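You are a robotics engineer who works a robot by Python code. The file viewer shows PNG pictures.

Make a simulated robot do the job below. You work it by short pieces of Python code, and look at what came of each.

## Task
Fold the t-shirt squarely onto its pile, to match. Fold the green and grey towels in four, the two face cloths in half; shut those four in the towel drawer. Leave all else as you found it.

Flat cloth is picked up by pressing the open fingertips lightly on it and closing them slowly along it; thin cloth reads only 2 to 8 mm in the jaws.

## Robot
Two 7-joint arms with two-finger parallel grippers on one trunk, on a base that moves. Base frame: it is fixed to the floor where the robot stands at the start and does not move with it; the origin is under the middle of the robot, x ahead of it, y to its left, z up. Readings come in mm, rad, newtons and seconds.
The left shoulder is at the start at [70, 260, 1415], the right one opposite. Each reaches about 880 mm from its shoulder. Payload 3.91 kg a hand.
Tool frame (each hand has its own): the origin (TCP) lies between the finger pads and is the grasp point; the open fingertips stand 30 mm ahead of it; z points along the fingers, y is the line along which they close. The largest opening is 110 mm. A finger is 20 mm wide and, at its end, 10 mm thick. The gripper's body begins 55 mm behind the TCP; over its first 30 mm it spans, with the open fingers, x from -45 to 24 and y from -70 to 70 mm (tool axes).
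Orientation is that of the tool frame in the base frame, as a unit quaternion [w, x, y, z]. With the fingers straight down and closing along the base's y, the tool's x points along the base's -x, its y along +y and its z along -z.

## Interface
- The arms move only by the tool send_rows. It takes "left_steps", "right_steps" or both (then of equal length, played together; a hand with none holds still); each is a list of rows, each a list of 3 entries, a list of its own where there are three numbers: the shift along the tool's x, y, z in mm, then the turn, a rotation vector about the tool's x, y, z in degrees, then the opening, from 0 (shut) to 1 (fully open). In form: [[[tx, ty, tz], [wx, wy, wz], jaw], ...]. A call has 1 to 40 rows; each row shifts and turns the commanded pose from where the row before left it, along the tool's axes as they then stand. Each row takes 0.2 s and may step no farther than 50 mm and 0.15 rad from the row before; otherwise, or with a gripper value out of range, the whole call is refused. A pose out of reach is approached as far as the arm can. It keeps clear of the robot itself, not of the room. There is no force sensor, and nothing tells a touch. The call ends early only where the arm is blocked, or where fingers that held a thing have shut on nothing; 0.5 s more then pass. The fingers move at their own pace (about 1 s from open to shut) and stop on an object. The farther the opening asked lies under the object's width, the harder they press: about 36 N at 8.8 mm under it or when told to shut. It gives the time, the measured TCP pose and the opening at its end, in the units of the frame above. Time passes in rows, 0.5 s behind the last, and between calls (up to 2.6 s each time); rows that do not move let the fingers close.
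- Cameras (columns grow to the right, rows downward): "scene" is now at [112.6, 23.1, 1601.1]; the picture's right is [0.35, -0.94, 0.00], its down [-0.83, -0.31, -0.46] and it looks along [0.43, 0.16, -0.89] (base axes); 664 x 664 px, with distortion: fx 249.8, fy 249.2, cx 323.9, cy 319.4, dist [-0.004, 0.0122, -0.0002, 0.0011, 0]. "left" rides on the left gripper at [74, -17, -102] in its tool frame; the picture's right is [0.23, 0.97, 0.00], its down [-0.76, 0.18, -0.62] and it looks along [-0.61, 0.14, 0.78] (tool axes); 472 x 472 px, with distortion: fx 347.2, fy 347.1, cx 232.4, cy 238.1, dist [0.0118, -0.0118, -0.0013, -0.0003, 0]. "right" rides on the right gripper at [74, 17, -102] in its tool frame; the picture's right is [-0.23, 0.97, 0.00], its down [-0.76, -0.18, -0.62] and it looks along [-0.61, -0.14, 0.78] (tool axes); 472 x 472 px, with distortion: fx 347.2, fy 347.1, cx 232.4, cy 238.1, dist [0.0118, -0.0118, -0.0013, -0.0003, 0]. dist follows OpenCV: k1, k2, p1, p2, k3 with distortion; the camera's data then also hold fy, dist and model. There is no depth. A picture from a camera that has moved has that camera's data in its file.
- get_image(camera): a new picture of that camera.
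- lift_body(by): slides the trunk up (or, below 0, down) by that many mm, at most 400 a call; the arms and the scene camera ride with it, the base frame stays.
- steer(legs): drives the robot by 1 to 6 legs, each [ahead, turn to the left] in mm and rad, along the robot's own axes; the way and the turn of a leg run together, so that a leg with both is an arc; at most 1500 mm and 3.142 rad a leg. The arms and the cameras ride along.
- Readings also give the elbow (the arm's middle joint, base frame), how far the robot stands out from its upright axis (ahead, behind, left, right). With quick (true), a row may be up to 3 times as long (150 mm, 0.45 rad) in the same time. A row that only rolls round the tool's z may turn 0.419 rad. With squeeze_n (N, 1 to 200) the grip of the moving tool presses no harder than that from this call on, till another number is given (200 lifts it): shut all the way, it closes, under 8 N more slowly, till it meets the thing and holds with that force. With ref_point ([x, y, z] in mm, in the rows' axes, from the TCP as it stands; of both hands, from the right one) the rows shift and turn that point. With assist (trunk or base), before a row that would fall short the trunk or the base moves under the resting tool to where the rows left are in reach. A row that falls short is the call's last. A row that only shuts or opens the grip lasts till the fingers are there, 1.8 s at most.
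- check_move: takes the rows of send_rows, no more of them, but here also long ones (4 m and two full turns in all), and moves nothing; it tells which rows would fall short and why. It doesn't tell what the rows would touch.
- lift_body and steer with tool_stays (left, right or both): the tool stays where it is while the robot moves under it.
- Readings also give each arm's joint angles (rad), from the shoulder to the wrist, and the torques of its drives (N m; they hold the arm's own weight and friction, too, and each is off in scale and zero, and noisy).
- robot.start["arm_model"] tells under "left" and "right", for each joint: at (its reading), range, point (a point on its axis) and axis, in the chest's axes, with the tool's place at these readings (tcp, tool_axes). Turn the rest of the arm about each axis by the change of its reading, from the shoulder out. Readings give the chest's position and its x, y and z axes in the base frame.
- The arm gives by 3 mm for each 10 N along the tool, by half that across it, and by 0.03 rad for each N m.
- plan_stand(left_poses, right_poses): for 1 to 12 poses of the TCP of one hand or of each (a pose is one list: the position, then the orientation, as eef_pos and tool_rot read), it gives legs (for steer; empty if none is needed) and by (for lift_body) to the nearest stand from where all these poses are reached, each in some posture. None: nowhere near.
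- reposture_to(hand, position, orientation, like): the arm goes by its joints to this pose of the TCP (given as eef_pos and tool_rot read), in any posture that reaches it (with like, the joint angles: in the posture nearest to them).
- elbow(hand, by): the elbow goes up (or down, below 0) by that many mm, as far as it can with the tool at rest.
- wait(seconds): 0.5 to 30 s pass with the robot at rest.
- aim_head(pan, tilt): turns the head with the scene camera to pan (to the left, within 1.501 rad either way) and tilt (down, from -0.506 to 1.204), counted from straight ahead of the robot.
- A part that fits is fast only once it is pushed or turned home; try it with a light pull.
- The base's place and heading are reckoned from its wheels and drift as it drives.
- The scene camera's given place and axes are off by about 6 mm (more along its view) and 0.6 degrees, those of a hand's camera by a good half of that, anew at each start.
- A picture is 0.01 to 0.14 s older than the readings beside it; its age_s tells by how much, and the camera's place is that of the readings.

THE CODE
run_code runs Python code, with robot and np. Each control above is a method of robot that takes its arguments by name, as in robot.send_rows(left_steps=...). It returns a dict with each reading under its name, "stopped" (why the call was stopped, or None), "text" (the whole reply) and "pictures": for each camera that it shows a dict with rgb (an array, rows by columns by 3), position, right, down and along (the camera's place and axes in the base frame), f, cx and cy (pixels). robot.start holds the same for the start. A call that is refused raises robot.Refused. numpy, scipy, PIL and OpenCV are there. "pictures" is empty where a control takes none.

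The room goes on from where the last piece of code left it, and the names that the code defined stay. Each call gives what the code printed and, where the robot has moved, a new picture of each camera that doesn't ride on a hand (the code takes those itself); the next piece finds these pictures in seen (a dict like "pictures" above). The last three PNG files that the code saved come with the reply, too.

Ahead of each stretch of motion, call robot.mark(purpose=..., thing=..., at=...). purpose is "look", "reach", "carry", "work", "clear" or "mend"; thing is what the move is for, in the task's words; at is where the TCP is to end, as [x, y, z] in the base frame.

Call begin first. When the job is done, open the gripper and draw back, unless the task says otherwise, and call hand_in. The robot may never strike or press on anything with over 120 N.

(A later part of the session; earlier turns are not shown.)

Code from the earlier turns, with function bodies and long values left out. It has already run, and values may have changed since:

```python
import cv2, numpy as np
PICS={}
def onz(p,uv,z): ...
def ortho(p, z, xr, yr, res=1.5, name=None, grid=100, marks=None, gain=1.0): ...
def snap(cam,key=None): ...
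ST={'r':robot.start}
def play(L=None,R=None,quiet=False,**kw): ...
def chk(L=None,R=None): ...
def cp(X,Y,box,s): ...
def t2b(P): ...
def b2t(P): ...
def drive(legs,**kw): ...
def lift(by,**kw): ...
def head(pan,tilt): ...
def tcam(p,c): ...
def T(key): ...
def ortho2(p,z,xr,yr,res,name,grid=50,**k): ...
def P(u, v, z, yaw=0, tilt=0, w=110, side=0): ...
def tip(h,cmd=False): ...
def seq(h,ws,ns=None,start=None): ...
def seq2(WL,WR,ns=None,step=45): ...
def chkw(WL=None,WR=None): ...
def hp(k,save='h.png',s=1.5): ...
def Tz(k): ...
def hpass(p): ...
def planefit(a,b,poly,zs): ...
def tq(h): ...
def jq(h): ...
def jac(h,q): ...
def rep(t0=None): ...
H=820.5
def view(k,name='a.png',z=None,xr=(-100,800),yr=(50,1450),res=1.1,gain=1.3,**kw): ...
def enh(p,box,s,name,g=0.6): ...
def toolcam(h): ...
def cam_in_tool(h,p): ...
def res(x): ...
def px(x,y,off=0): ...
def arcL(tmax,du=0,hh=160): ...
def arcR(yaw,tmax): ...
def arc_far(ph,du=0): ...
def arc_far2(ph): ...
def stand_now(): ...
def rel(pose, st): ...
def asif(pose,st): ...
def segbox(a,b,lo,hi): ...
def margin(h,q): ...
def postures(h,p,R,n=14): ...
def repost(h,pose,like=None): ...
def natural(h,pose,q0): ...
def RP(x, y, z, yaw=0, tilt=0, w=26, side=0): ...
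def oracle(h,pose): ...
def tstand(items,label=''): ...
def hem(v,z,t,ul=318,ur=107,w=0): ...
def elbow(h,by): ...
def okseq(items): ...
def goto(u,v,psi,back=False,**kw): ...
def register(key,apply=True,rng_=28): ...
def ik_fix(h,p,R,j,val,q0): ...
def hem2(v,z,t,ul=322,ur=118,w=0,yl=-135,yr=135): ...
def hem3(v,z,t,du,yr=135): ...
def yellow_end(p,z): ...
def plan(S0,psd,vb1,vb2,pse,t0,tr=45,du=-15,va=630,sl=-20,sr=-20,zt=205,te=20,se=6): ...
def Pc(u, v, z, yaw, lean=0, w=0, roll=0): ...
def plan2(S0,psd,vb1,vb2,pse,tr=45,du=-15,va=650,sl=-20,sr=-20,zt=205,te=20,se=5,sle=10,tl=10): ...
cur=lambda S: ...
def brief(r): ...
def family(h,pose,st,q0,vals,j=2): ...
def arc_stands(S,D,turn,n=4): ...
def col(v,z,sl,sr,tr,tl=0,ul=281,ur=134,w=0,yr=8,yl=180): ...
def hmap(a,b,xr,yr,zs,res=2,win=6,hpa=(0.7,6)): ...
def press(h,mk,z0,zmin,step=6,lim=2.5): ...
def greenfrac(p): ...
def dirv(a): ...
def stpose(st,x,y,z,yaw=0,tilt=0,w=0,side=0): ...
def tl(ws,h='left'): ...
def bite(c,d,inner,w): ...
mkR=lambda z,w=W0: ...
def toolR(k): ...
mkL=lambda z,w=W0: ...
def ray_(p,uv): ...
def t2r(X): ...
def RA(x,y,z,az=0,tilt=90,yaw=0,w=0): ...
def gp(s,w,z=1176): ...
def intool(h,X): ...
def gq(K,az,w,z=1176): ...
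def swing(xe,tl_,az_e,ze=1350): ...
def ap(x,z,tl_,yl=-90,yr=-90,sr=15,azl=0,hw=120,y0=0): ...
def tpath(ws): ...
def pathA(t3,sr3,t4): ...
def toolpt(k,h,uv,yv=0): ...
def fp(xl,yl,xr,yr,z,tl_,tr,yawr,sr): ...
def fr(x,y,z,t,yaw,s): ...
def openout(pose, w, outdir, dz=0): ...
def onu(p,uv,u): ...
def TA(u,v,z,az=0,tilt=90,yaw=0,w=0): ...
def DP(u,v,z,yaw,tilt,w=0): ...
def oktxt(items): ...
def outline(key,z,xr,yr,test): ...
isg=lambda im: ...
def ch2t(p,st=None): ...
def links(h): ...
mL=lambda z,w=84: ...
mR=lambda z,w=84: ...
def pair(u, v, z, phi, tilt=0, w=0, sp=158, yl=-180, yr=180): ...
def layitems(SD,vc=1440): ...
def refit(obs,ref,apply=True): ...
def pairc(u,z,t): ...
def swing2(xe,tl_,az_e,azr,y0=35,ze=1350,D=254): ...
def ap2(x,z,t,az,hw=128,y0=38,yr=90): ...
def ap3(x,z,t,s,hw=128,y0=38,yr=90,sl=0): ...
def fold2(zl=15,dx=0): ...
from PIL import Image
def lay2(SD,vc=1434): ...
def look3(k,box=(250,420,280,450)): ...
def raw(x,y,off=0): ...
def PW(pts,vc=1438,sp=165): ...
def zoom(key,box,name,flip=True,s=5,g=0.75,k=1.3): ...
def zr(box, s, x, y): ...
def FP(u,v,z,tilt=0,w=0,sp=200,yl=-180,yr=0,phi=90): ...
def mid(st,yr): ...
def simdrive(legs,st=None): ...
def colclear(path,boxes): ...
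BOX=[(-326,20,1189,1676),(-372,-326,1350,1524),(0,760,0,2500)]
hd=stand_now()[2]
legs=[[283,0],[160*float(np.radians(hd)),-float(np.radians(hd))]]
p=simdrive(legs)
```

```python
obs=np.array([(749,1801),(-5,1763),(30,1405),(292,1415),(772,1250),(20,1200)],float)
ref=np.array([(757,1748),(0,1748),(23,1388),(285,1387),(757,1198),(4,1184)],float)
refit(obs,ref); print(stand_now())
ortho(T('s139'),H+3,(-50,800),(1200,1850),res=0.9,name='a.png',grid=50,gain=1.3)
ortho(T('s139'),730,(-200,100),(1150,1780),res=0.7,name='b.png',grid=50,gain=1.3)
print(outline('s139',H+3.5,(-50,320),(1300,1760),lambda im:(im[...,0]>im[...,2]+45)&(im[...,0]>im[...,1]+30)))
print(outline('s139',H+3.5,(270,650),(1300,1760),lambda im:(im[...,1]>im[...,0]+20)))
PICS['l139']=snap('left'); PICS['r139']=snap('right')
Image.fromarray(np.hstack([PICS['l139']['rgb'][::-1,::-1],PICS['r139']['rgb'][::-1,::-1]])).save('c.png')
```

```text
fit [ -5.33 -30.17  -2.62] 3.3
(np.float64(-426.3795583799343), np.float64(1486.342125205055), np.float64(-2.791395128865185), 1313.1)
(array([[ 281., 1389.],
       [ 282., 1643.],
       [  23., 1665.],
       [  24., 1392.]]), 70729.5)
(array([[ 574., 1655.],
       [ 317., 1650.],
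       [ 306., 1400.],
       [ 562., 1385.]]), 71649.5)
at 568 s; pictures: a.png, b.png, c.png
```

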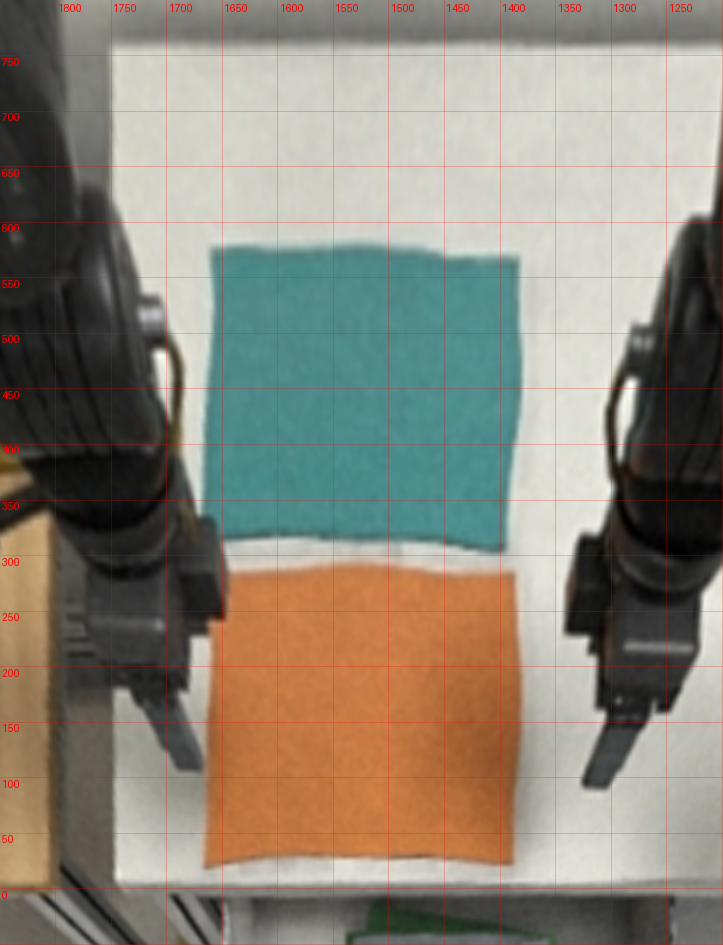

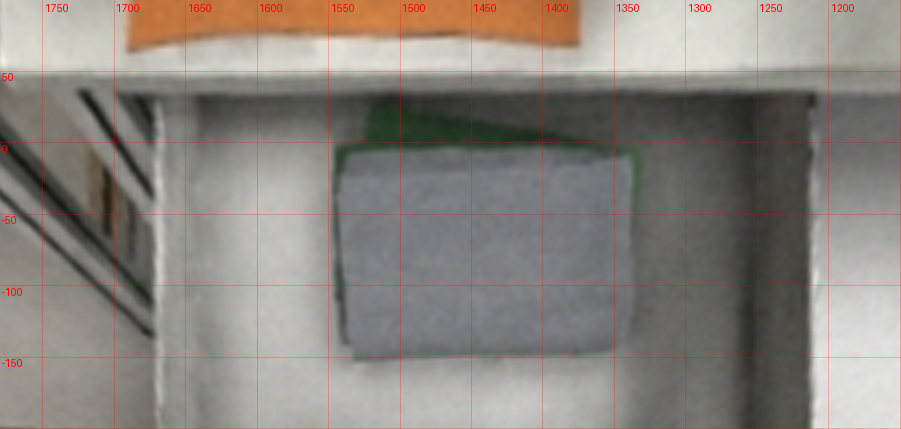

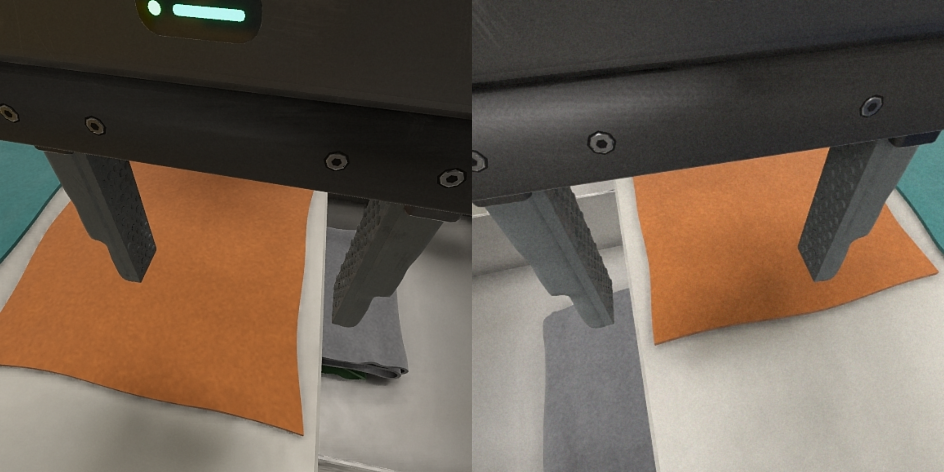

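```python
ortho(T('l139'),H+3,(-20,340),(1340,1720),res=0.5,name='a.png',grid=50,gain=1.3)
ortho(T('r139'),H+3,(-20,340),(1340,1720),res=0.5,name='b.png',grid=50,gain=1.3)
def edges(key,test,vs,ur=(-20,330),z=H+3):
    im=ortho(T(key),z,ur,(1340,1720),res=0.5).astype(float); m=test(im)
    for v in vs:
        c=m[:,int((1720-v)/0.5)]; i=np.where(c)[0]
        if len(i): print(key,v,'u',ur[1]-i.max()*0.5,ur[1]-i.min()*0.5,'mid',ur[1]-(i.max()+i.min())*0.25)
isor=lambda im:(im[...,0]>im[...,2]+45)&(im[...,0]>im[...,1]+25)
edges('s139',isor,[1395,1425,1525,1625,1640]); edges('l139',isor,[1500,1560,1625,1650]); edges('r139',isor,[1395,1425,1470])
```

```text
s139 1395 u 23.0 286.0 mid 154.5
s139 1425 u 25.0 285.5 mid 155.25
s139 1525 u 28.5 294.5 mid 161.5
s139 1625 u 27.0 286.0 mid 156.5
s139 1640 u 24.5 285.0 mid 154.75
l139 1500 u 29.5 292.0 mid 160.75
l139 1560 u 30.5 291.5 mid 161.0
l139 1625 u 27.5 282.5 mid 155.0
l139 1650 u 23.0 266.0 mid 144.5
r139 1395 u 23.0 286.5 mid 154.75
r139 1425 u 26.0 286.0 mid 156.0
r139 1470 u 30.5 289.0 mid 159.75
at 568 s; pictures: a.png, b.png
```

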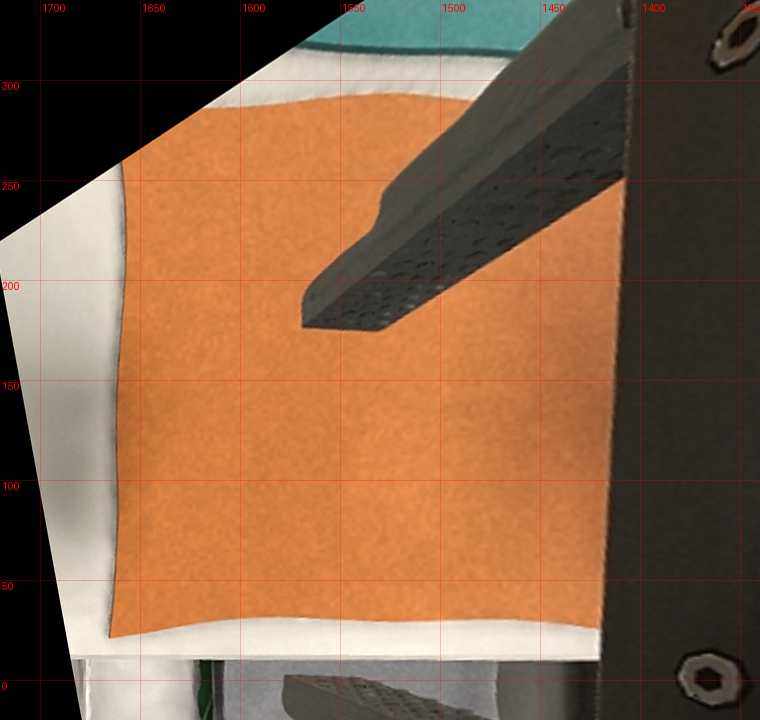

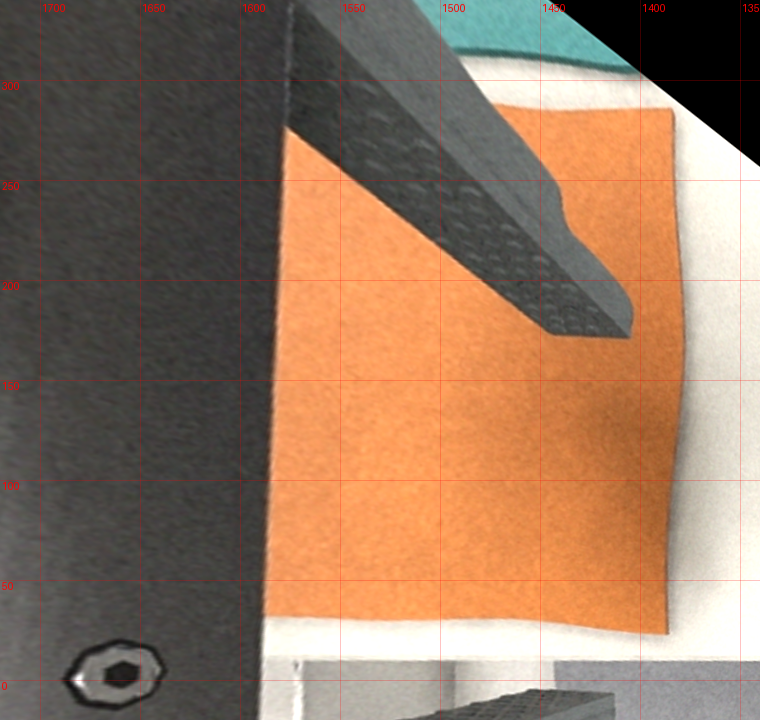

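```python
co=(154,1521)
robot.mark(purpose='reach',thing='orange face cloth',at=list(FP(*co,H+3,0,84)[0][0]))
W=[FP(148,1521,H+45,0,84),FP(*co,H+12,0,84),FP(*co,H+3,0,84)]
L,R=seq2([w[0] for w in W],[w[1] for w in W],ns=[0,2,2]); r=chk(L,R)
if 'short' not in r['text']:
    play(L,R); rep(); look3(140,(200,370,240,410))
```

```text
every row is in reach
t=570.0 stopped=None
 left: pos [816.8, 417.8, 854.5] err [-0.1, 0.0, 1.0] w 84.2 elbow [731.0, 598.0, 1246.0] q [1.433, 0.19, -2.107, 1.204, -0.998, 0.058, 1.112]
 right: pos [769.6, 223.5, 854.7] err [-0.5, 0.2, 1.2] w 83.9 elbow [586.0, 119.0, 1231.0] q [1.391, -0.103, -2.112, 0.904, -1.042, 0.162, 1.054]
 base [221.1, 422.7, -0.285] chest z 1313.3 out [640.0, 280.0, 390.0, 320.0]
 ** left joints allow a turn about the tool's z of : [4.363, -2.269]
 ** right joints allow a turn about the tool's z of : [4.538, -4.363]
left cmd [ 154.  1621.   823.5] err [-0.   0.1  1. ] w 84.2 tq [26.17  0.1   5.19 -1.37  0.03 -0.21  0.04]
right cmd [ 154.  1421.   823.5] err [-0.4  0.1  1.2] w 83.9 tq [30.83 -0.4   5.52 -0.81 -0.25 -0.19  0.02]
at 570 s; pictures: scene, a.png, b.png
```

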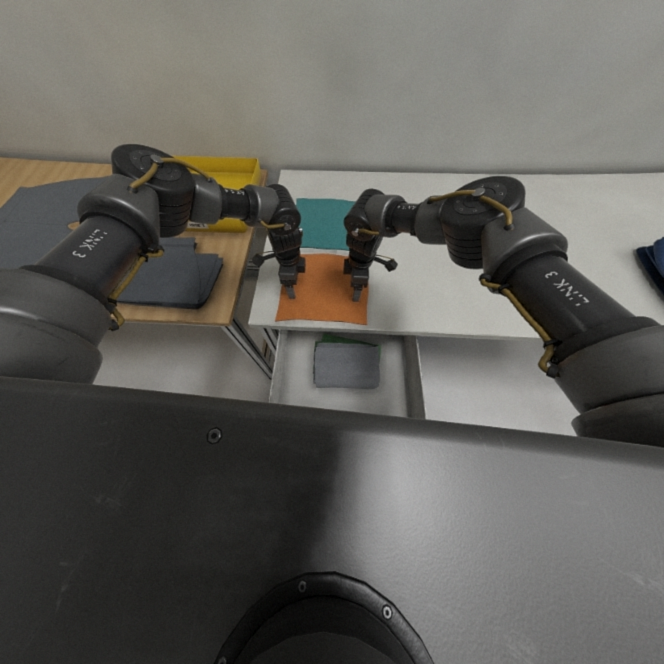

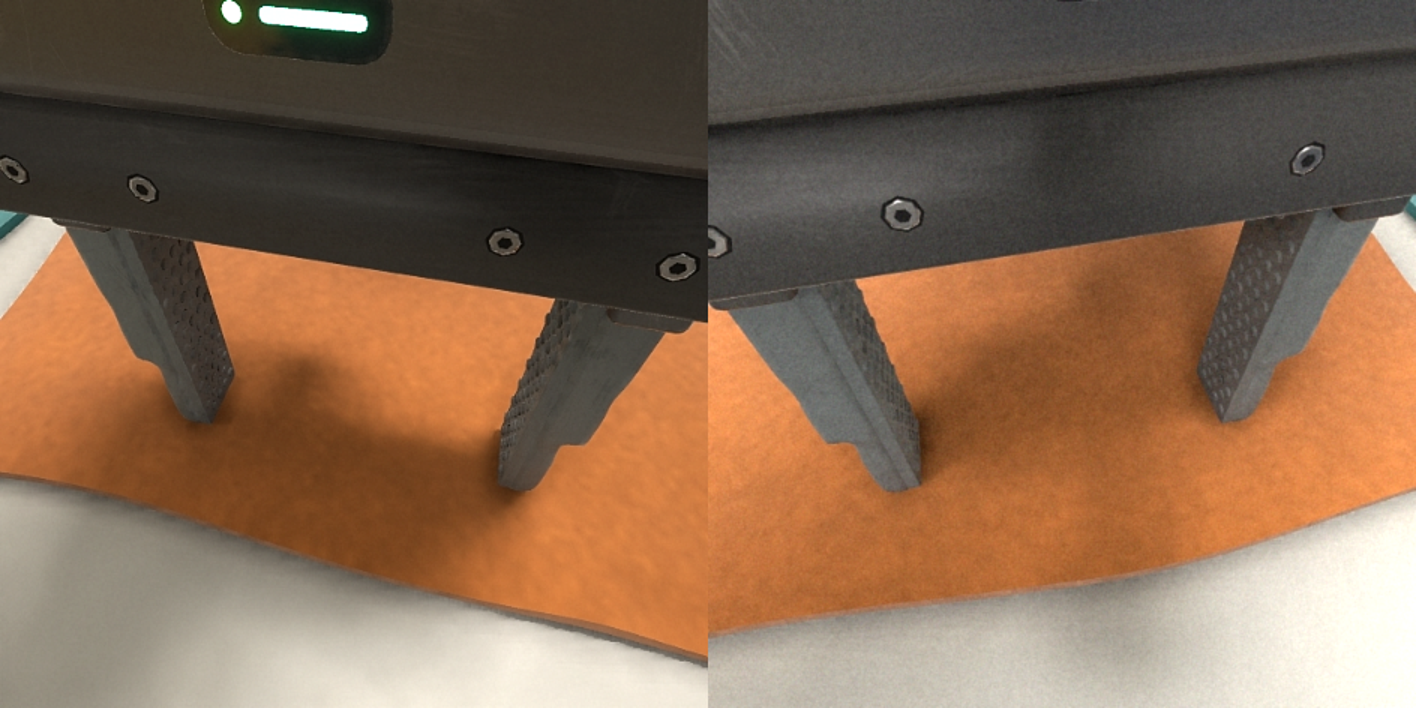

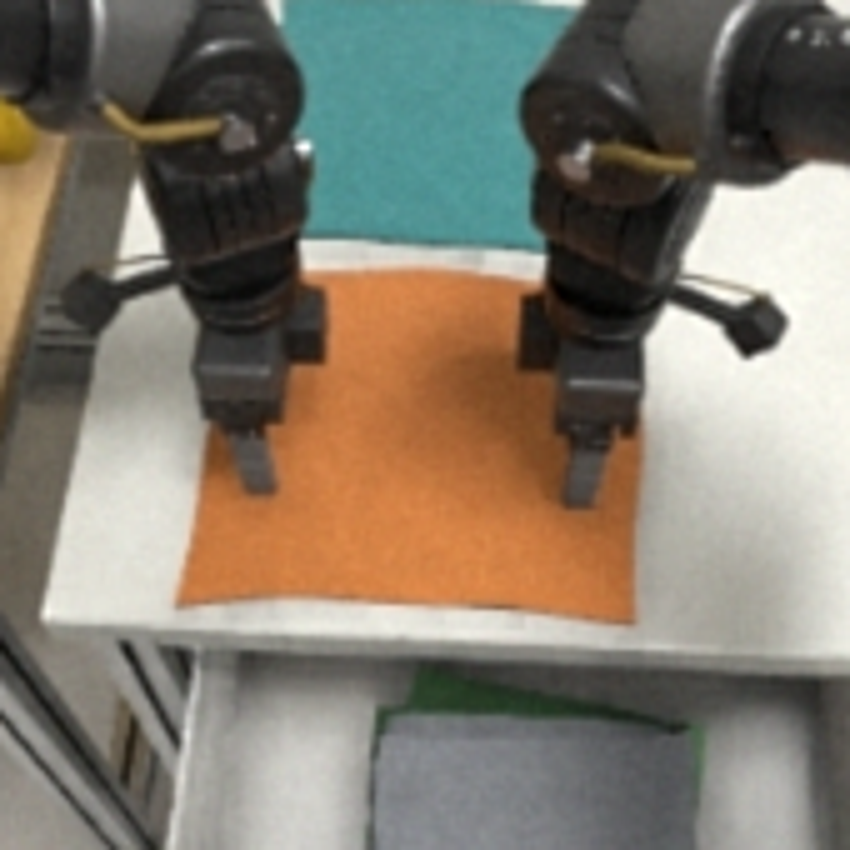

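```python
robot.mark(purpose='work',thing='orange face cloth: pinch the middle line',at=list(FP(*co,H+1.6,0,0)[0][0]))
W=[FP(*co,H+1.6,0,84)]
L,R=seq2([w[0] for w in W],[w[1] for w in W],ns=[1]); play(L,R,quiet=True); rep()
e=[(tip(h)-tip(h,True))[2] for h in ('left','right')]
if min(e)>1.4:
    W=[FP(*co,H+1.6,0,6),FP(*co,H+1.6,0,0)]
    L,R=seq2([w[0] for w in W],[w[1] for w in W],ns=[12,2]); play(L,R,quiet=True); rep()
look3(141,(200,370,240,410))
```

```text
left cmd [ 154.  1621.   822.1] err [-0.   0.2  2.1] w 83.9 tq [24.28 -0.43  4.61 -1.65  0.25 -0.24 -0.02]
right cmd [ 154.  1421.   822.1] err [-0.3  0.3  2. ] w 83.9 tq [28.98 -1.28  4.81 -0.96 -0.15  0.03 -0.02]
left cmd [ 154.  1621.   822.1] err [-0.1 -0.5  2.1] w 6.8 tq [24.24  1.03  4.3  -1.48 -0.38 -0.28  0.06]
right cmd [ 154.  1421.   822.1] err [-0.9  0.8  2.8] w 7.2 tq [28.82 -0.22  4.33 -1.26 -0.35 -0.31  0.  ]
at 581 s; pictures: scene, a.png, b.png
```

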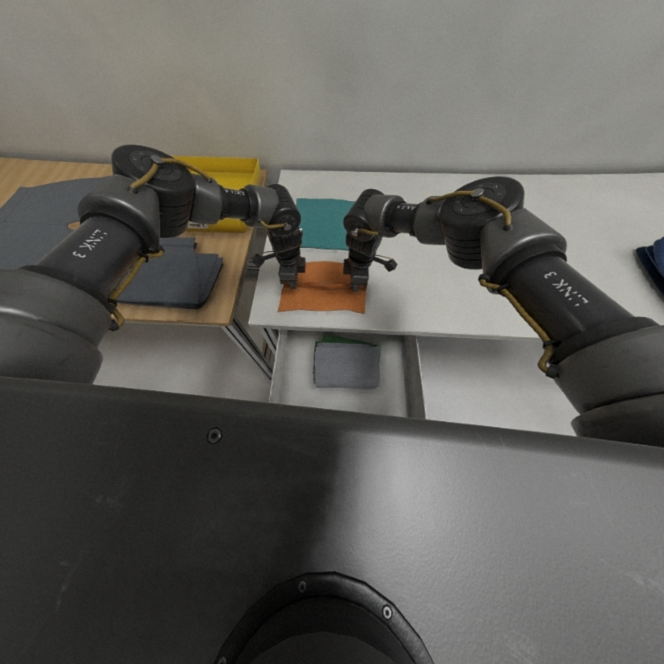

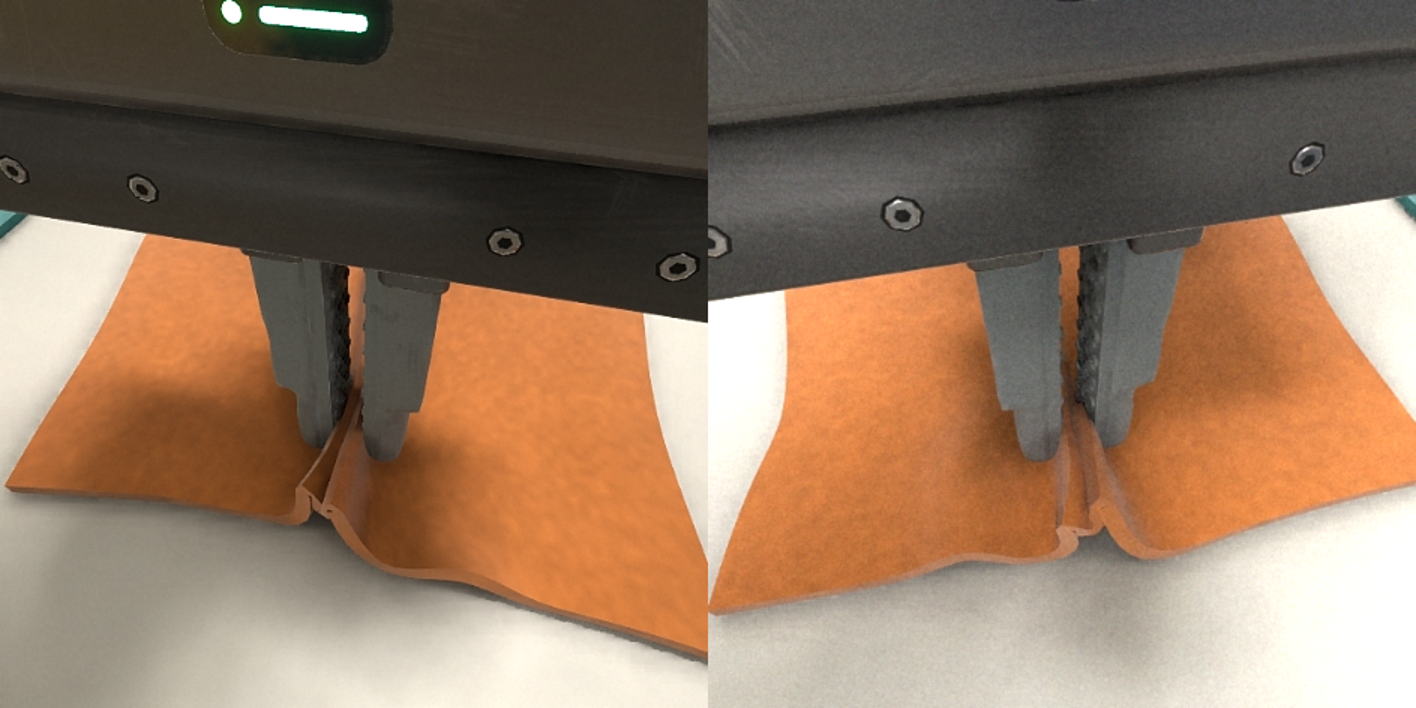

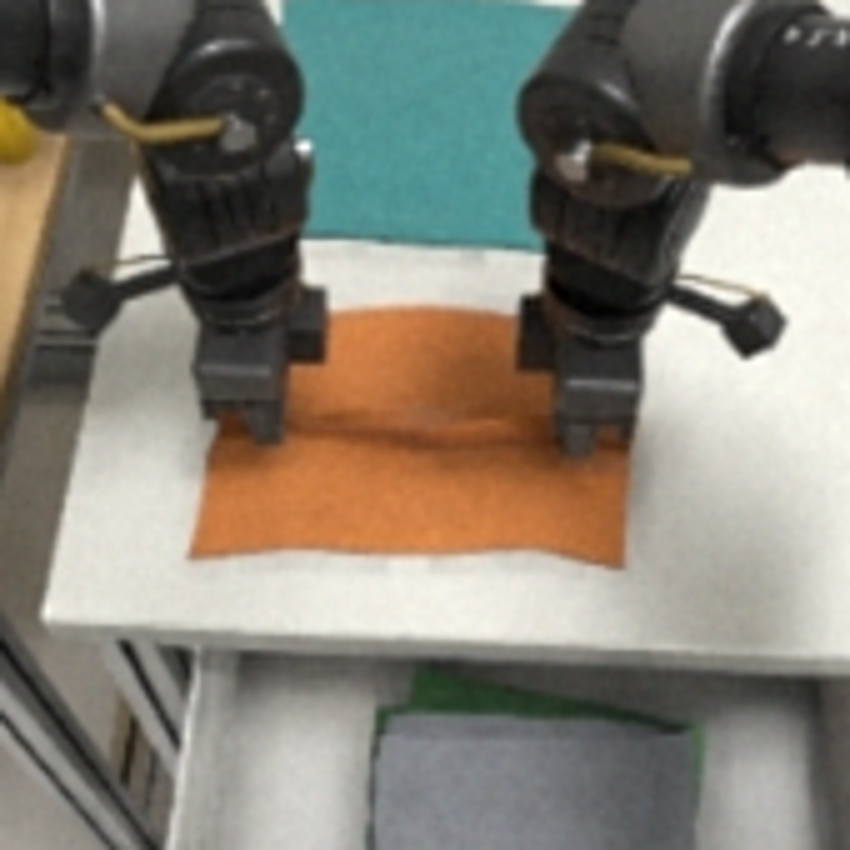

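```python
edges('s141',isor,[1395,1525,1650]); edges('l141',isor,[1625,1650]); edges('r141',isor,[1395,1425])
zoom('l141',(250,400,160,310),'a.png',s=6,g=1.0,k=1.4); zoom('r141',(250,400,180,330),'b.png',s=6,g=1.0,k=1.4)
ortho(T('s141'),H+3,(-20,340),(1340,1720),res=0.5,name='c.png',grid=50,gain=1.3);
```

```text
s141 1395 u 67.5 147.5 mid 107.5
s141 1525 u 63.5 259.5 mid 161.5
s141 1650 u 55.0 151.5 mid 103.25
l141 1625 u 61.0 247.5 mid 154.25
l141 1650 u 60.5 246.0 mid 153.25
r141 1395 u 61.0 246.0 mid 153.5
r141 1425 u 66.5 251.0 mid 158.75
at 581 s; pictures: a.png, b.png, c.png
```

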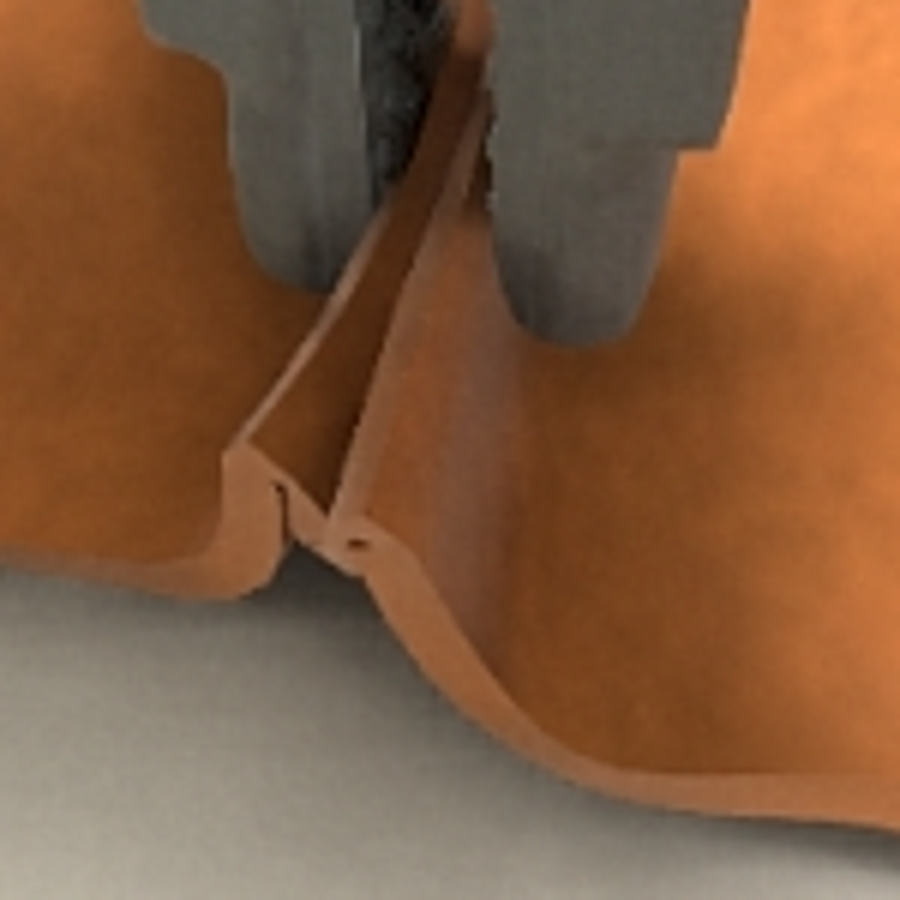

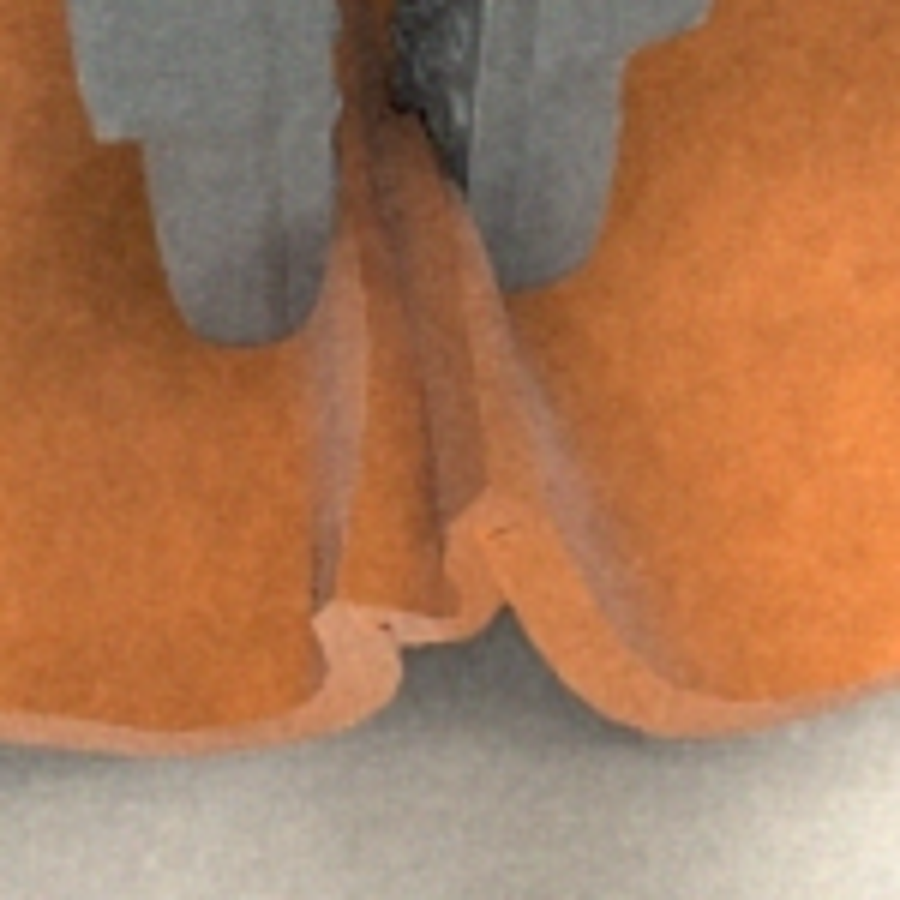

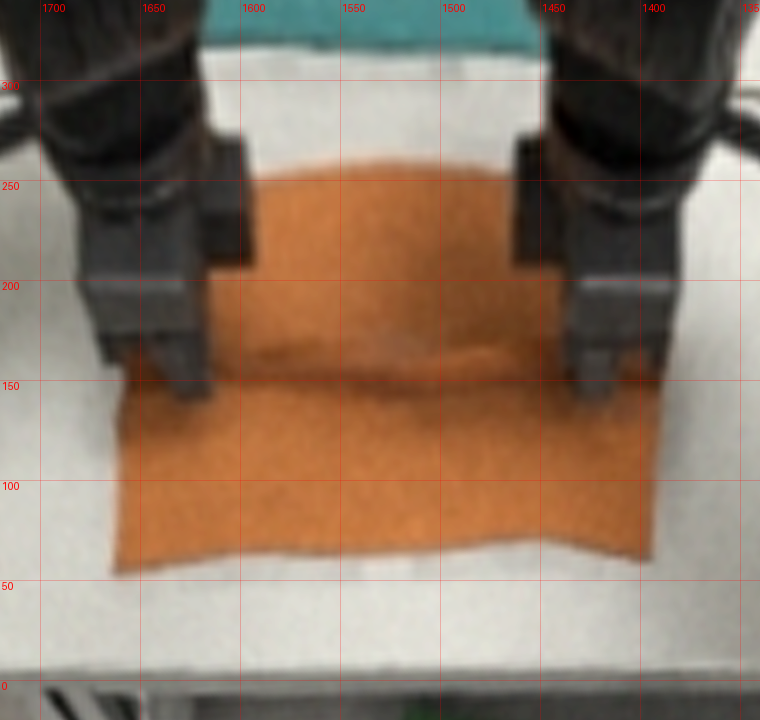

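```python
robot.mark(purpose='carry',thing='orange face cloth into the towel drawer',at=list(FP(-185,1438,622,-22)[0][0]))
def FW(pts,**k):
    W=[FP(*p,**k) for p in pts]; return [w[0] for w in W],[w[1] for w in W]
pts=[(154,1521,H+40,0,0),(150,1520,H+115,0,0),(90,1505,H+135,0,0),(-110,1455,H+115,-5,0),(-225,1438,830,-16,0),(-255,1438,770,-22,0)]
L,R=seq2(*FW(pts),ns=[3,3,2,6,5,3])
L2,R2=seq2(*FW(pts+[(-280,1438,715,-28,0),(-282,1438,700,-28,0),(-240,1438,688,-26,0),(-205,1438,660,-24,0),(-185,1438,622,-22,0)]),ns=[3,3,2,6,5,3,2,1,1,1,1]); r=chk(L2,R2)
if 'short' not in r['text']:
    play(L,R); rep(); look3(142,(280,450,250,420))
```

```text
every row is in reach
t=586.2 stopped=None
 left: pos [411.0, 431.0, 797.3] err [0.3, 0.8, -0.5] w 6.8 elbow [673.0, 555.0, 1121.0] q [1.082, 0.038, -2.14, 1.941, -1.045, -0.312, 1.888]
 right: pos [363.6, 236.0, 797.1] err [-0.3, 0.3, -0.7] w 6.8 elbow [505.0, -3.0, 1126.0] q [1.087, 0.267, -2.154, 2.047, -1.072, -0.354, 1.676]
 base [221.1, 422.7, -0.285] chest z 1313.4 out [480.0, 280.0, 330.0, 410.0]
 ** left joints allow a turn about the tool's z of : [4.887, -1.222]
 ** right joints allow a turn about the tool's z of : [1.396, -4.712]
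left cmd [-255. 1538.  770.] err [ 0.4  0.7 -0.6] w 6.8 tq [16.87 -1.8   4.95  4.06  0.01  0.35  0.05]
right cmd [-255. 1338.  770.] err [-0.3  0.2 -0.8] w 6.8 tq [19.55  0.18  5.23  5.09 -0.23  0.35  0.02]
at 586 s; pictures: scene, a.png, b.png
```

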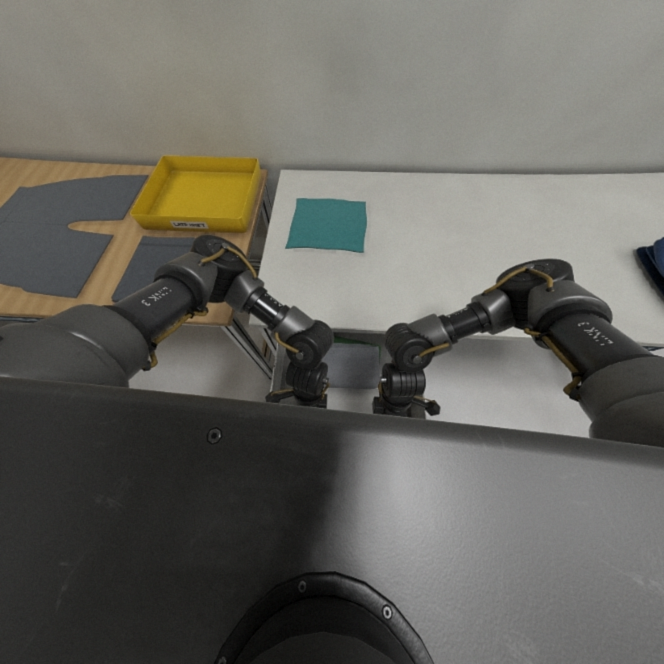

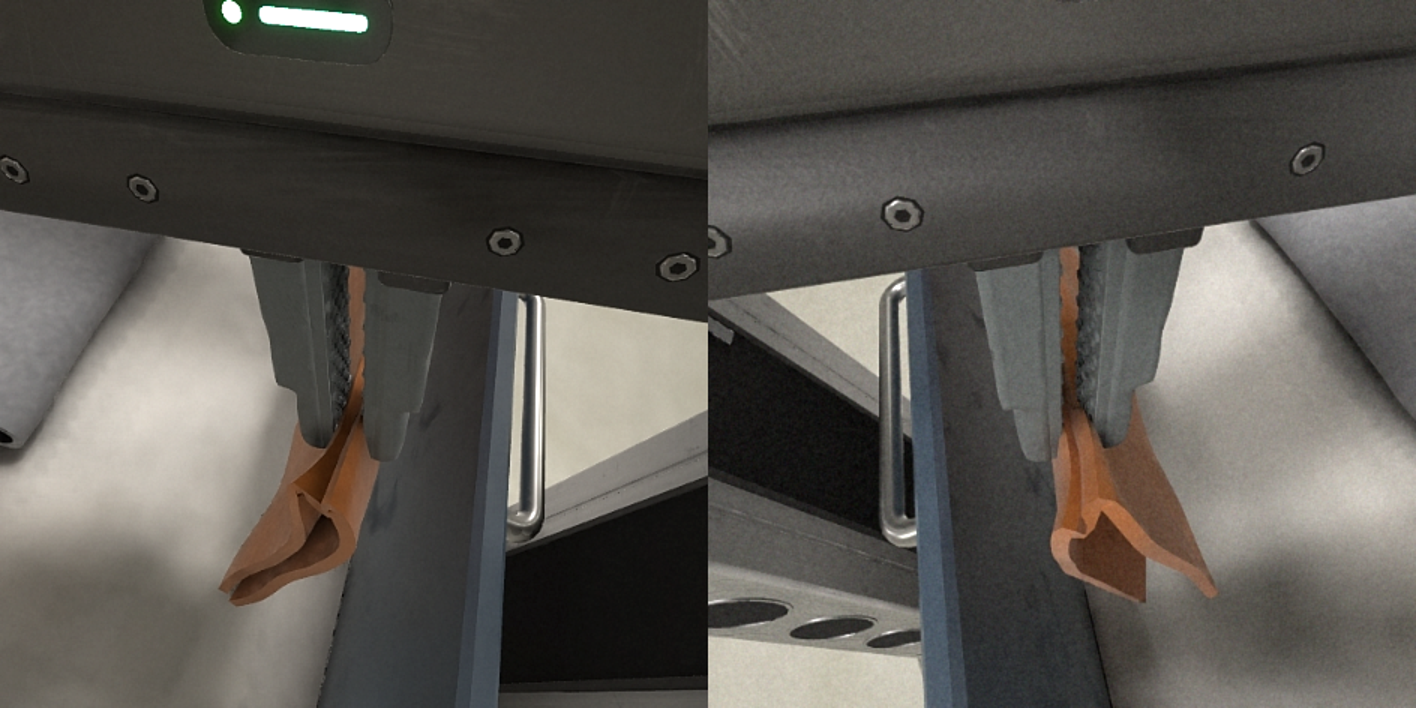

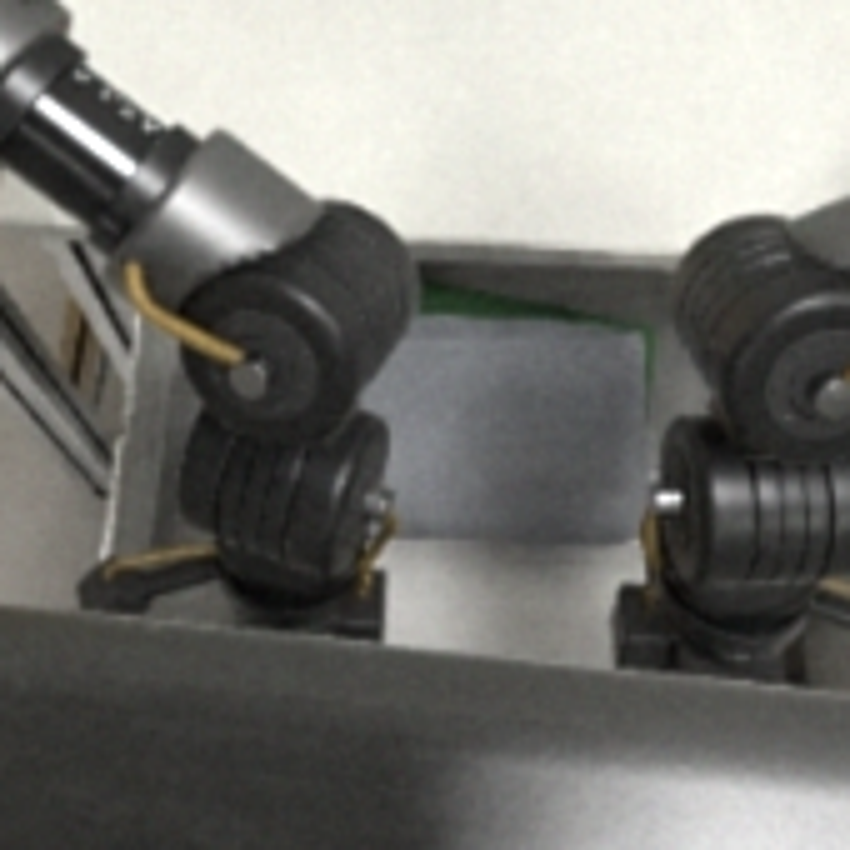

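```python
print('floor line L',onz(T('l142'),[raw(347,565),raw(326,690)],608).round(0).tolist(),'R',onz(T('r142'),[raw(1087,600,708),raw(1109,700,708)],608).round(0).tolist())
print('top L',onz(T('l142'),[raw(478,480),raw(467,690),raw(508,480),raw(499,690)],746).round(0).tolist(),'R',onz(T('r142'),[raw(938,450,708),raw(957,690,708),raw(916,450,708),raw(926,690,708)],746).round(0).tolist())
for z in (685,675): print(z,onz(T('l142'),[raw(220,590),raw(233,603)],z).round(0).tolist(),onz(T('r142'),[raw(1215,595,708),raw(1145,600,708)],z).round(0).tolist())
print('grey',onz(T('l142'),[raw(22,440),raw(130,280)],620).round(0).tolist(),onz(T('r142'),[raw(1290,270,708),raw(1400,405,708)],620).round(0).tolist())
```

```text
floor line L [[-311.0, 1531.0, 608.0], [-315.0, 1591.0, 608.0]] R [[-311.0, 1330.0, 608.0], [-311.0, 1285.0, 608.0]]
top L [[-311.0, 1527.0, 746.0], [-313.0, 1593.0, 746.0], [-323.0, 1523.0, 746.0], [-323.0, 1590.0, 746.0]] R [[-311.0, 1363.0, 746.0], [-311.0, 1288.0, 746.0], [-320.0, 1367.0, 746.0], [-321.0, 1291.0, 746.0]]
685 [[-241.0, 1577.0, 685.0], [-248.0, 1580.0, 685.0]] [[-240.0, 1300.0, 685.0], [-266.0, 1306.0, 685.0]]
675 [[-242.0, 1576.0, 675.0], [-249.0, 1579.0, 675.0]] [[-241.0, 1302.0, 675.0], [-267.0, 1308.0, 675.0]]
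grey [[-130.0, 1530.0, 620.0], [-127.0, 1416.0, 620.0]] [[-131.0, 1469.0, 620.0], [-126.0, 1365.0, 620.0]]
at 586 s; pictures: none, as the robot has not moved
```

```python
pts=[(-278,1438,725,-29,0),(-283,1438,703,-31,0),(-250,1438,695,-29,0),(-218,1438,676,-26,0)]
L,R=seq2(*FW(pts),ns=[2,2,1,1]); r=chk(L,R)
if 'short' not in r['text']:
    play(L,R,quiet=True); rep(); look3(143,(280,450,250,420))
```

```text
every row is in reach
left cmd [-218. 1538.  676.] err [ 0.5  0.5 -0.1] w 6.8 tq [17.7  -1.98  4.34  2.8  -0.11  0.29  0.04]
right cmd [-218. 1338.  676.] err [ 0.5  0.6 -0.1] w 6.8 tq [21.   -0.23  5.18  3.72 -0.46  0.34  0.01]
at 590 s; pictures: scene, a.png, b.png
```

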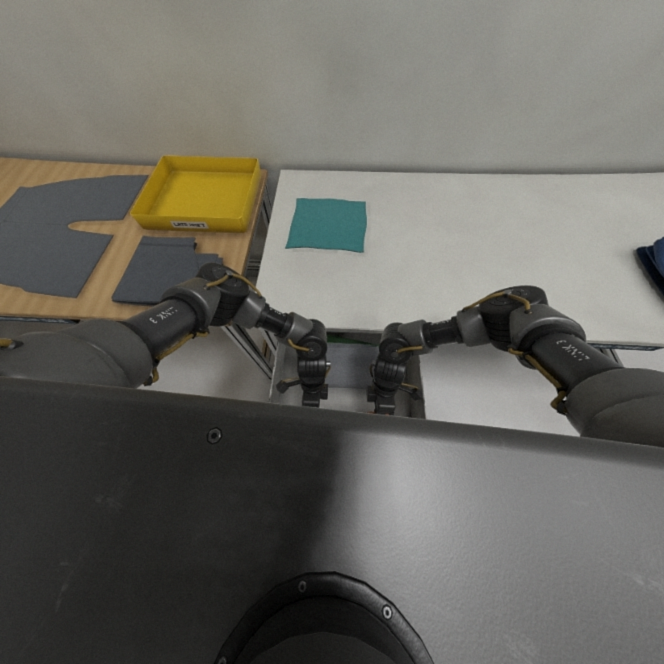

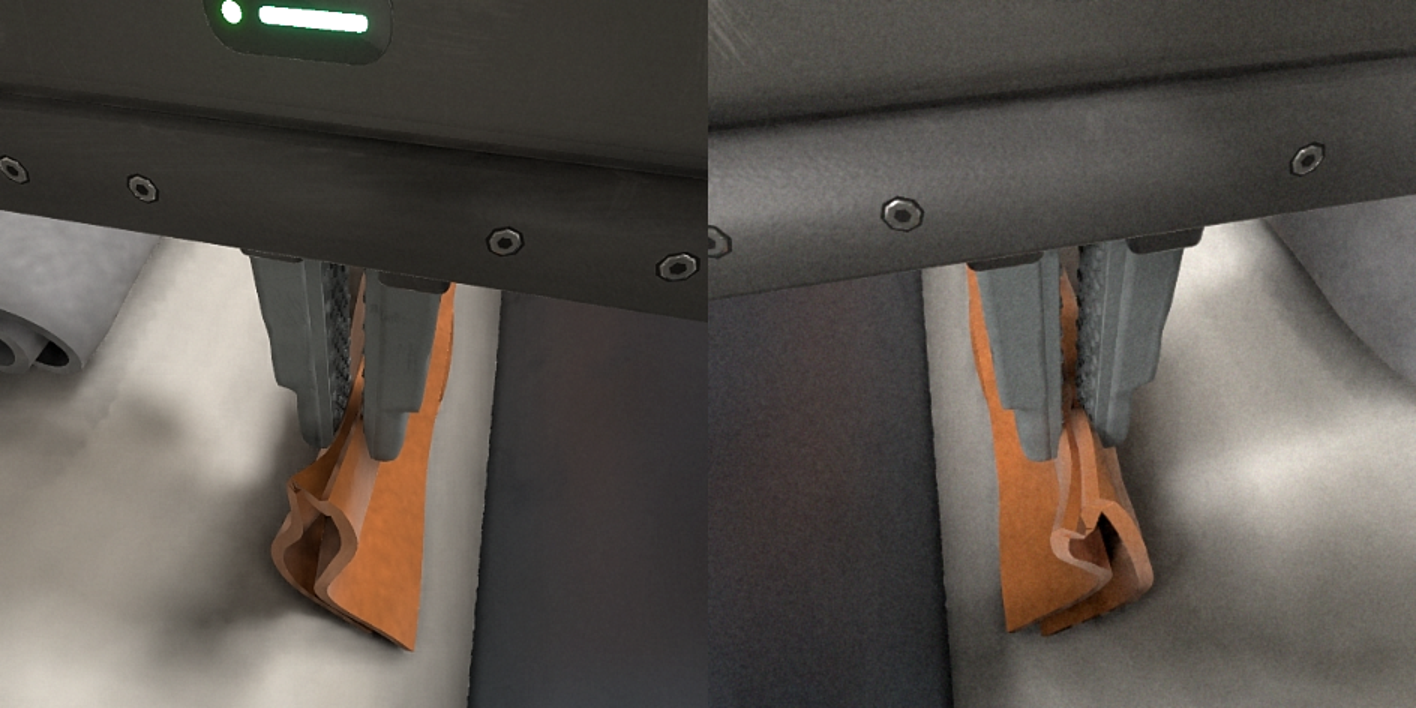

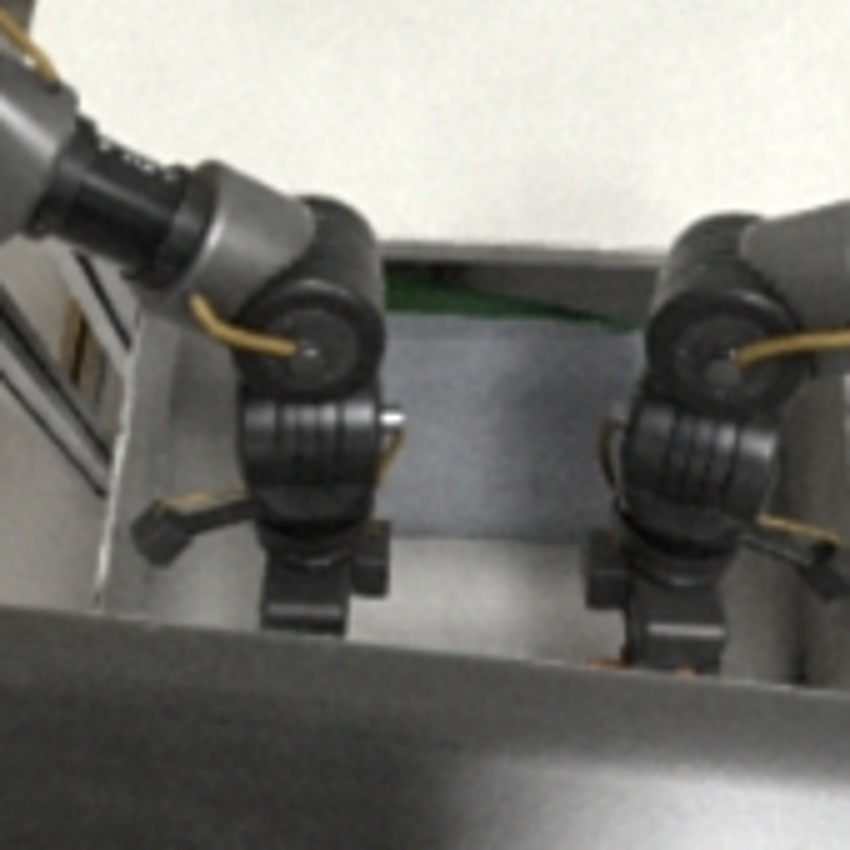

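```python
pts=[(-197,1438,651,-24,0),(-182,1438,622,-23,0)]
L,R=seq2(*FW(pts),ns=[2,2]); r=chk(L,R)
if 'short' not in r['text']:
    play(L,R,quiet=True); rep(); look3(144,(280,450,250,420))
```

```text
every row is in reach
left cmd [-182. 1538.  622.] err [0.6 0.1 0.3] w 6.8 tq [16.5  -2.75  3.36  1.93 -0.31 -0.05  0.06]
right cmd [-182. 1338.  622.] err [0.6 0.3 0.4] w 6.8 tq [20.88 -0.12  4.41  2.76 -0.55 -0.09  0.02]
at 591 s; pictures: scene, a.png, b.png
```

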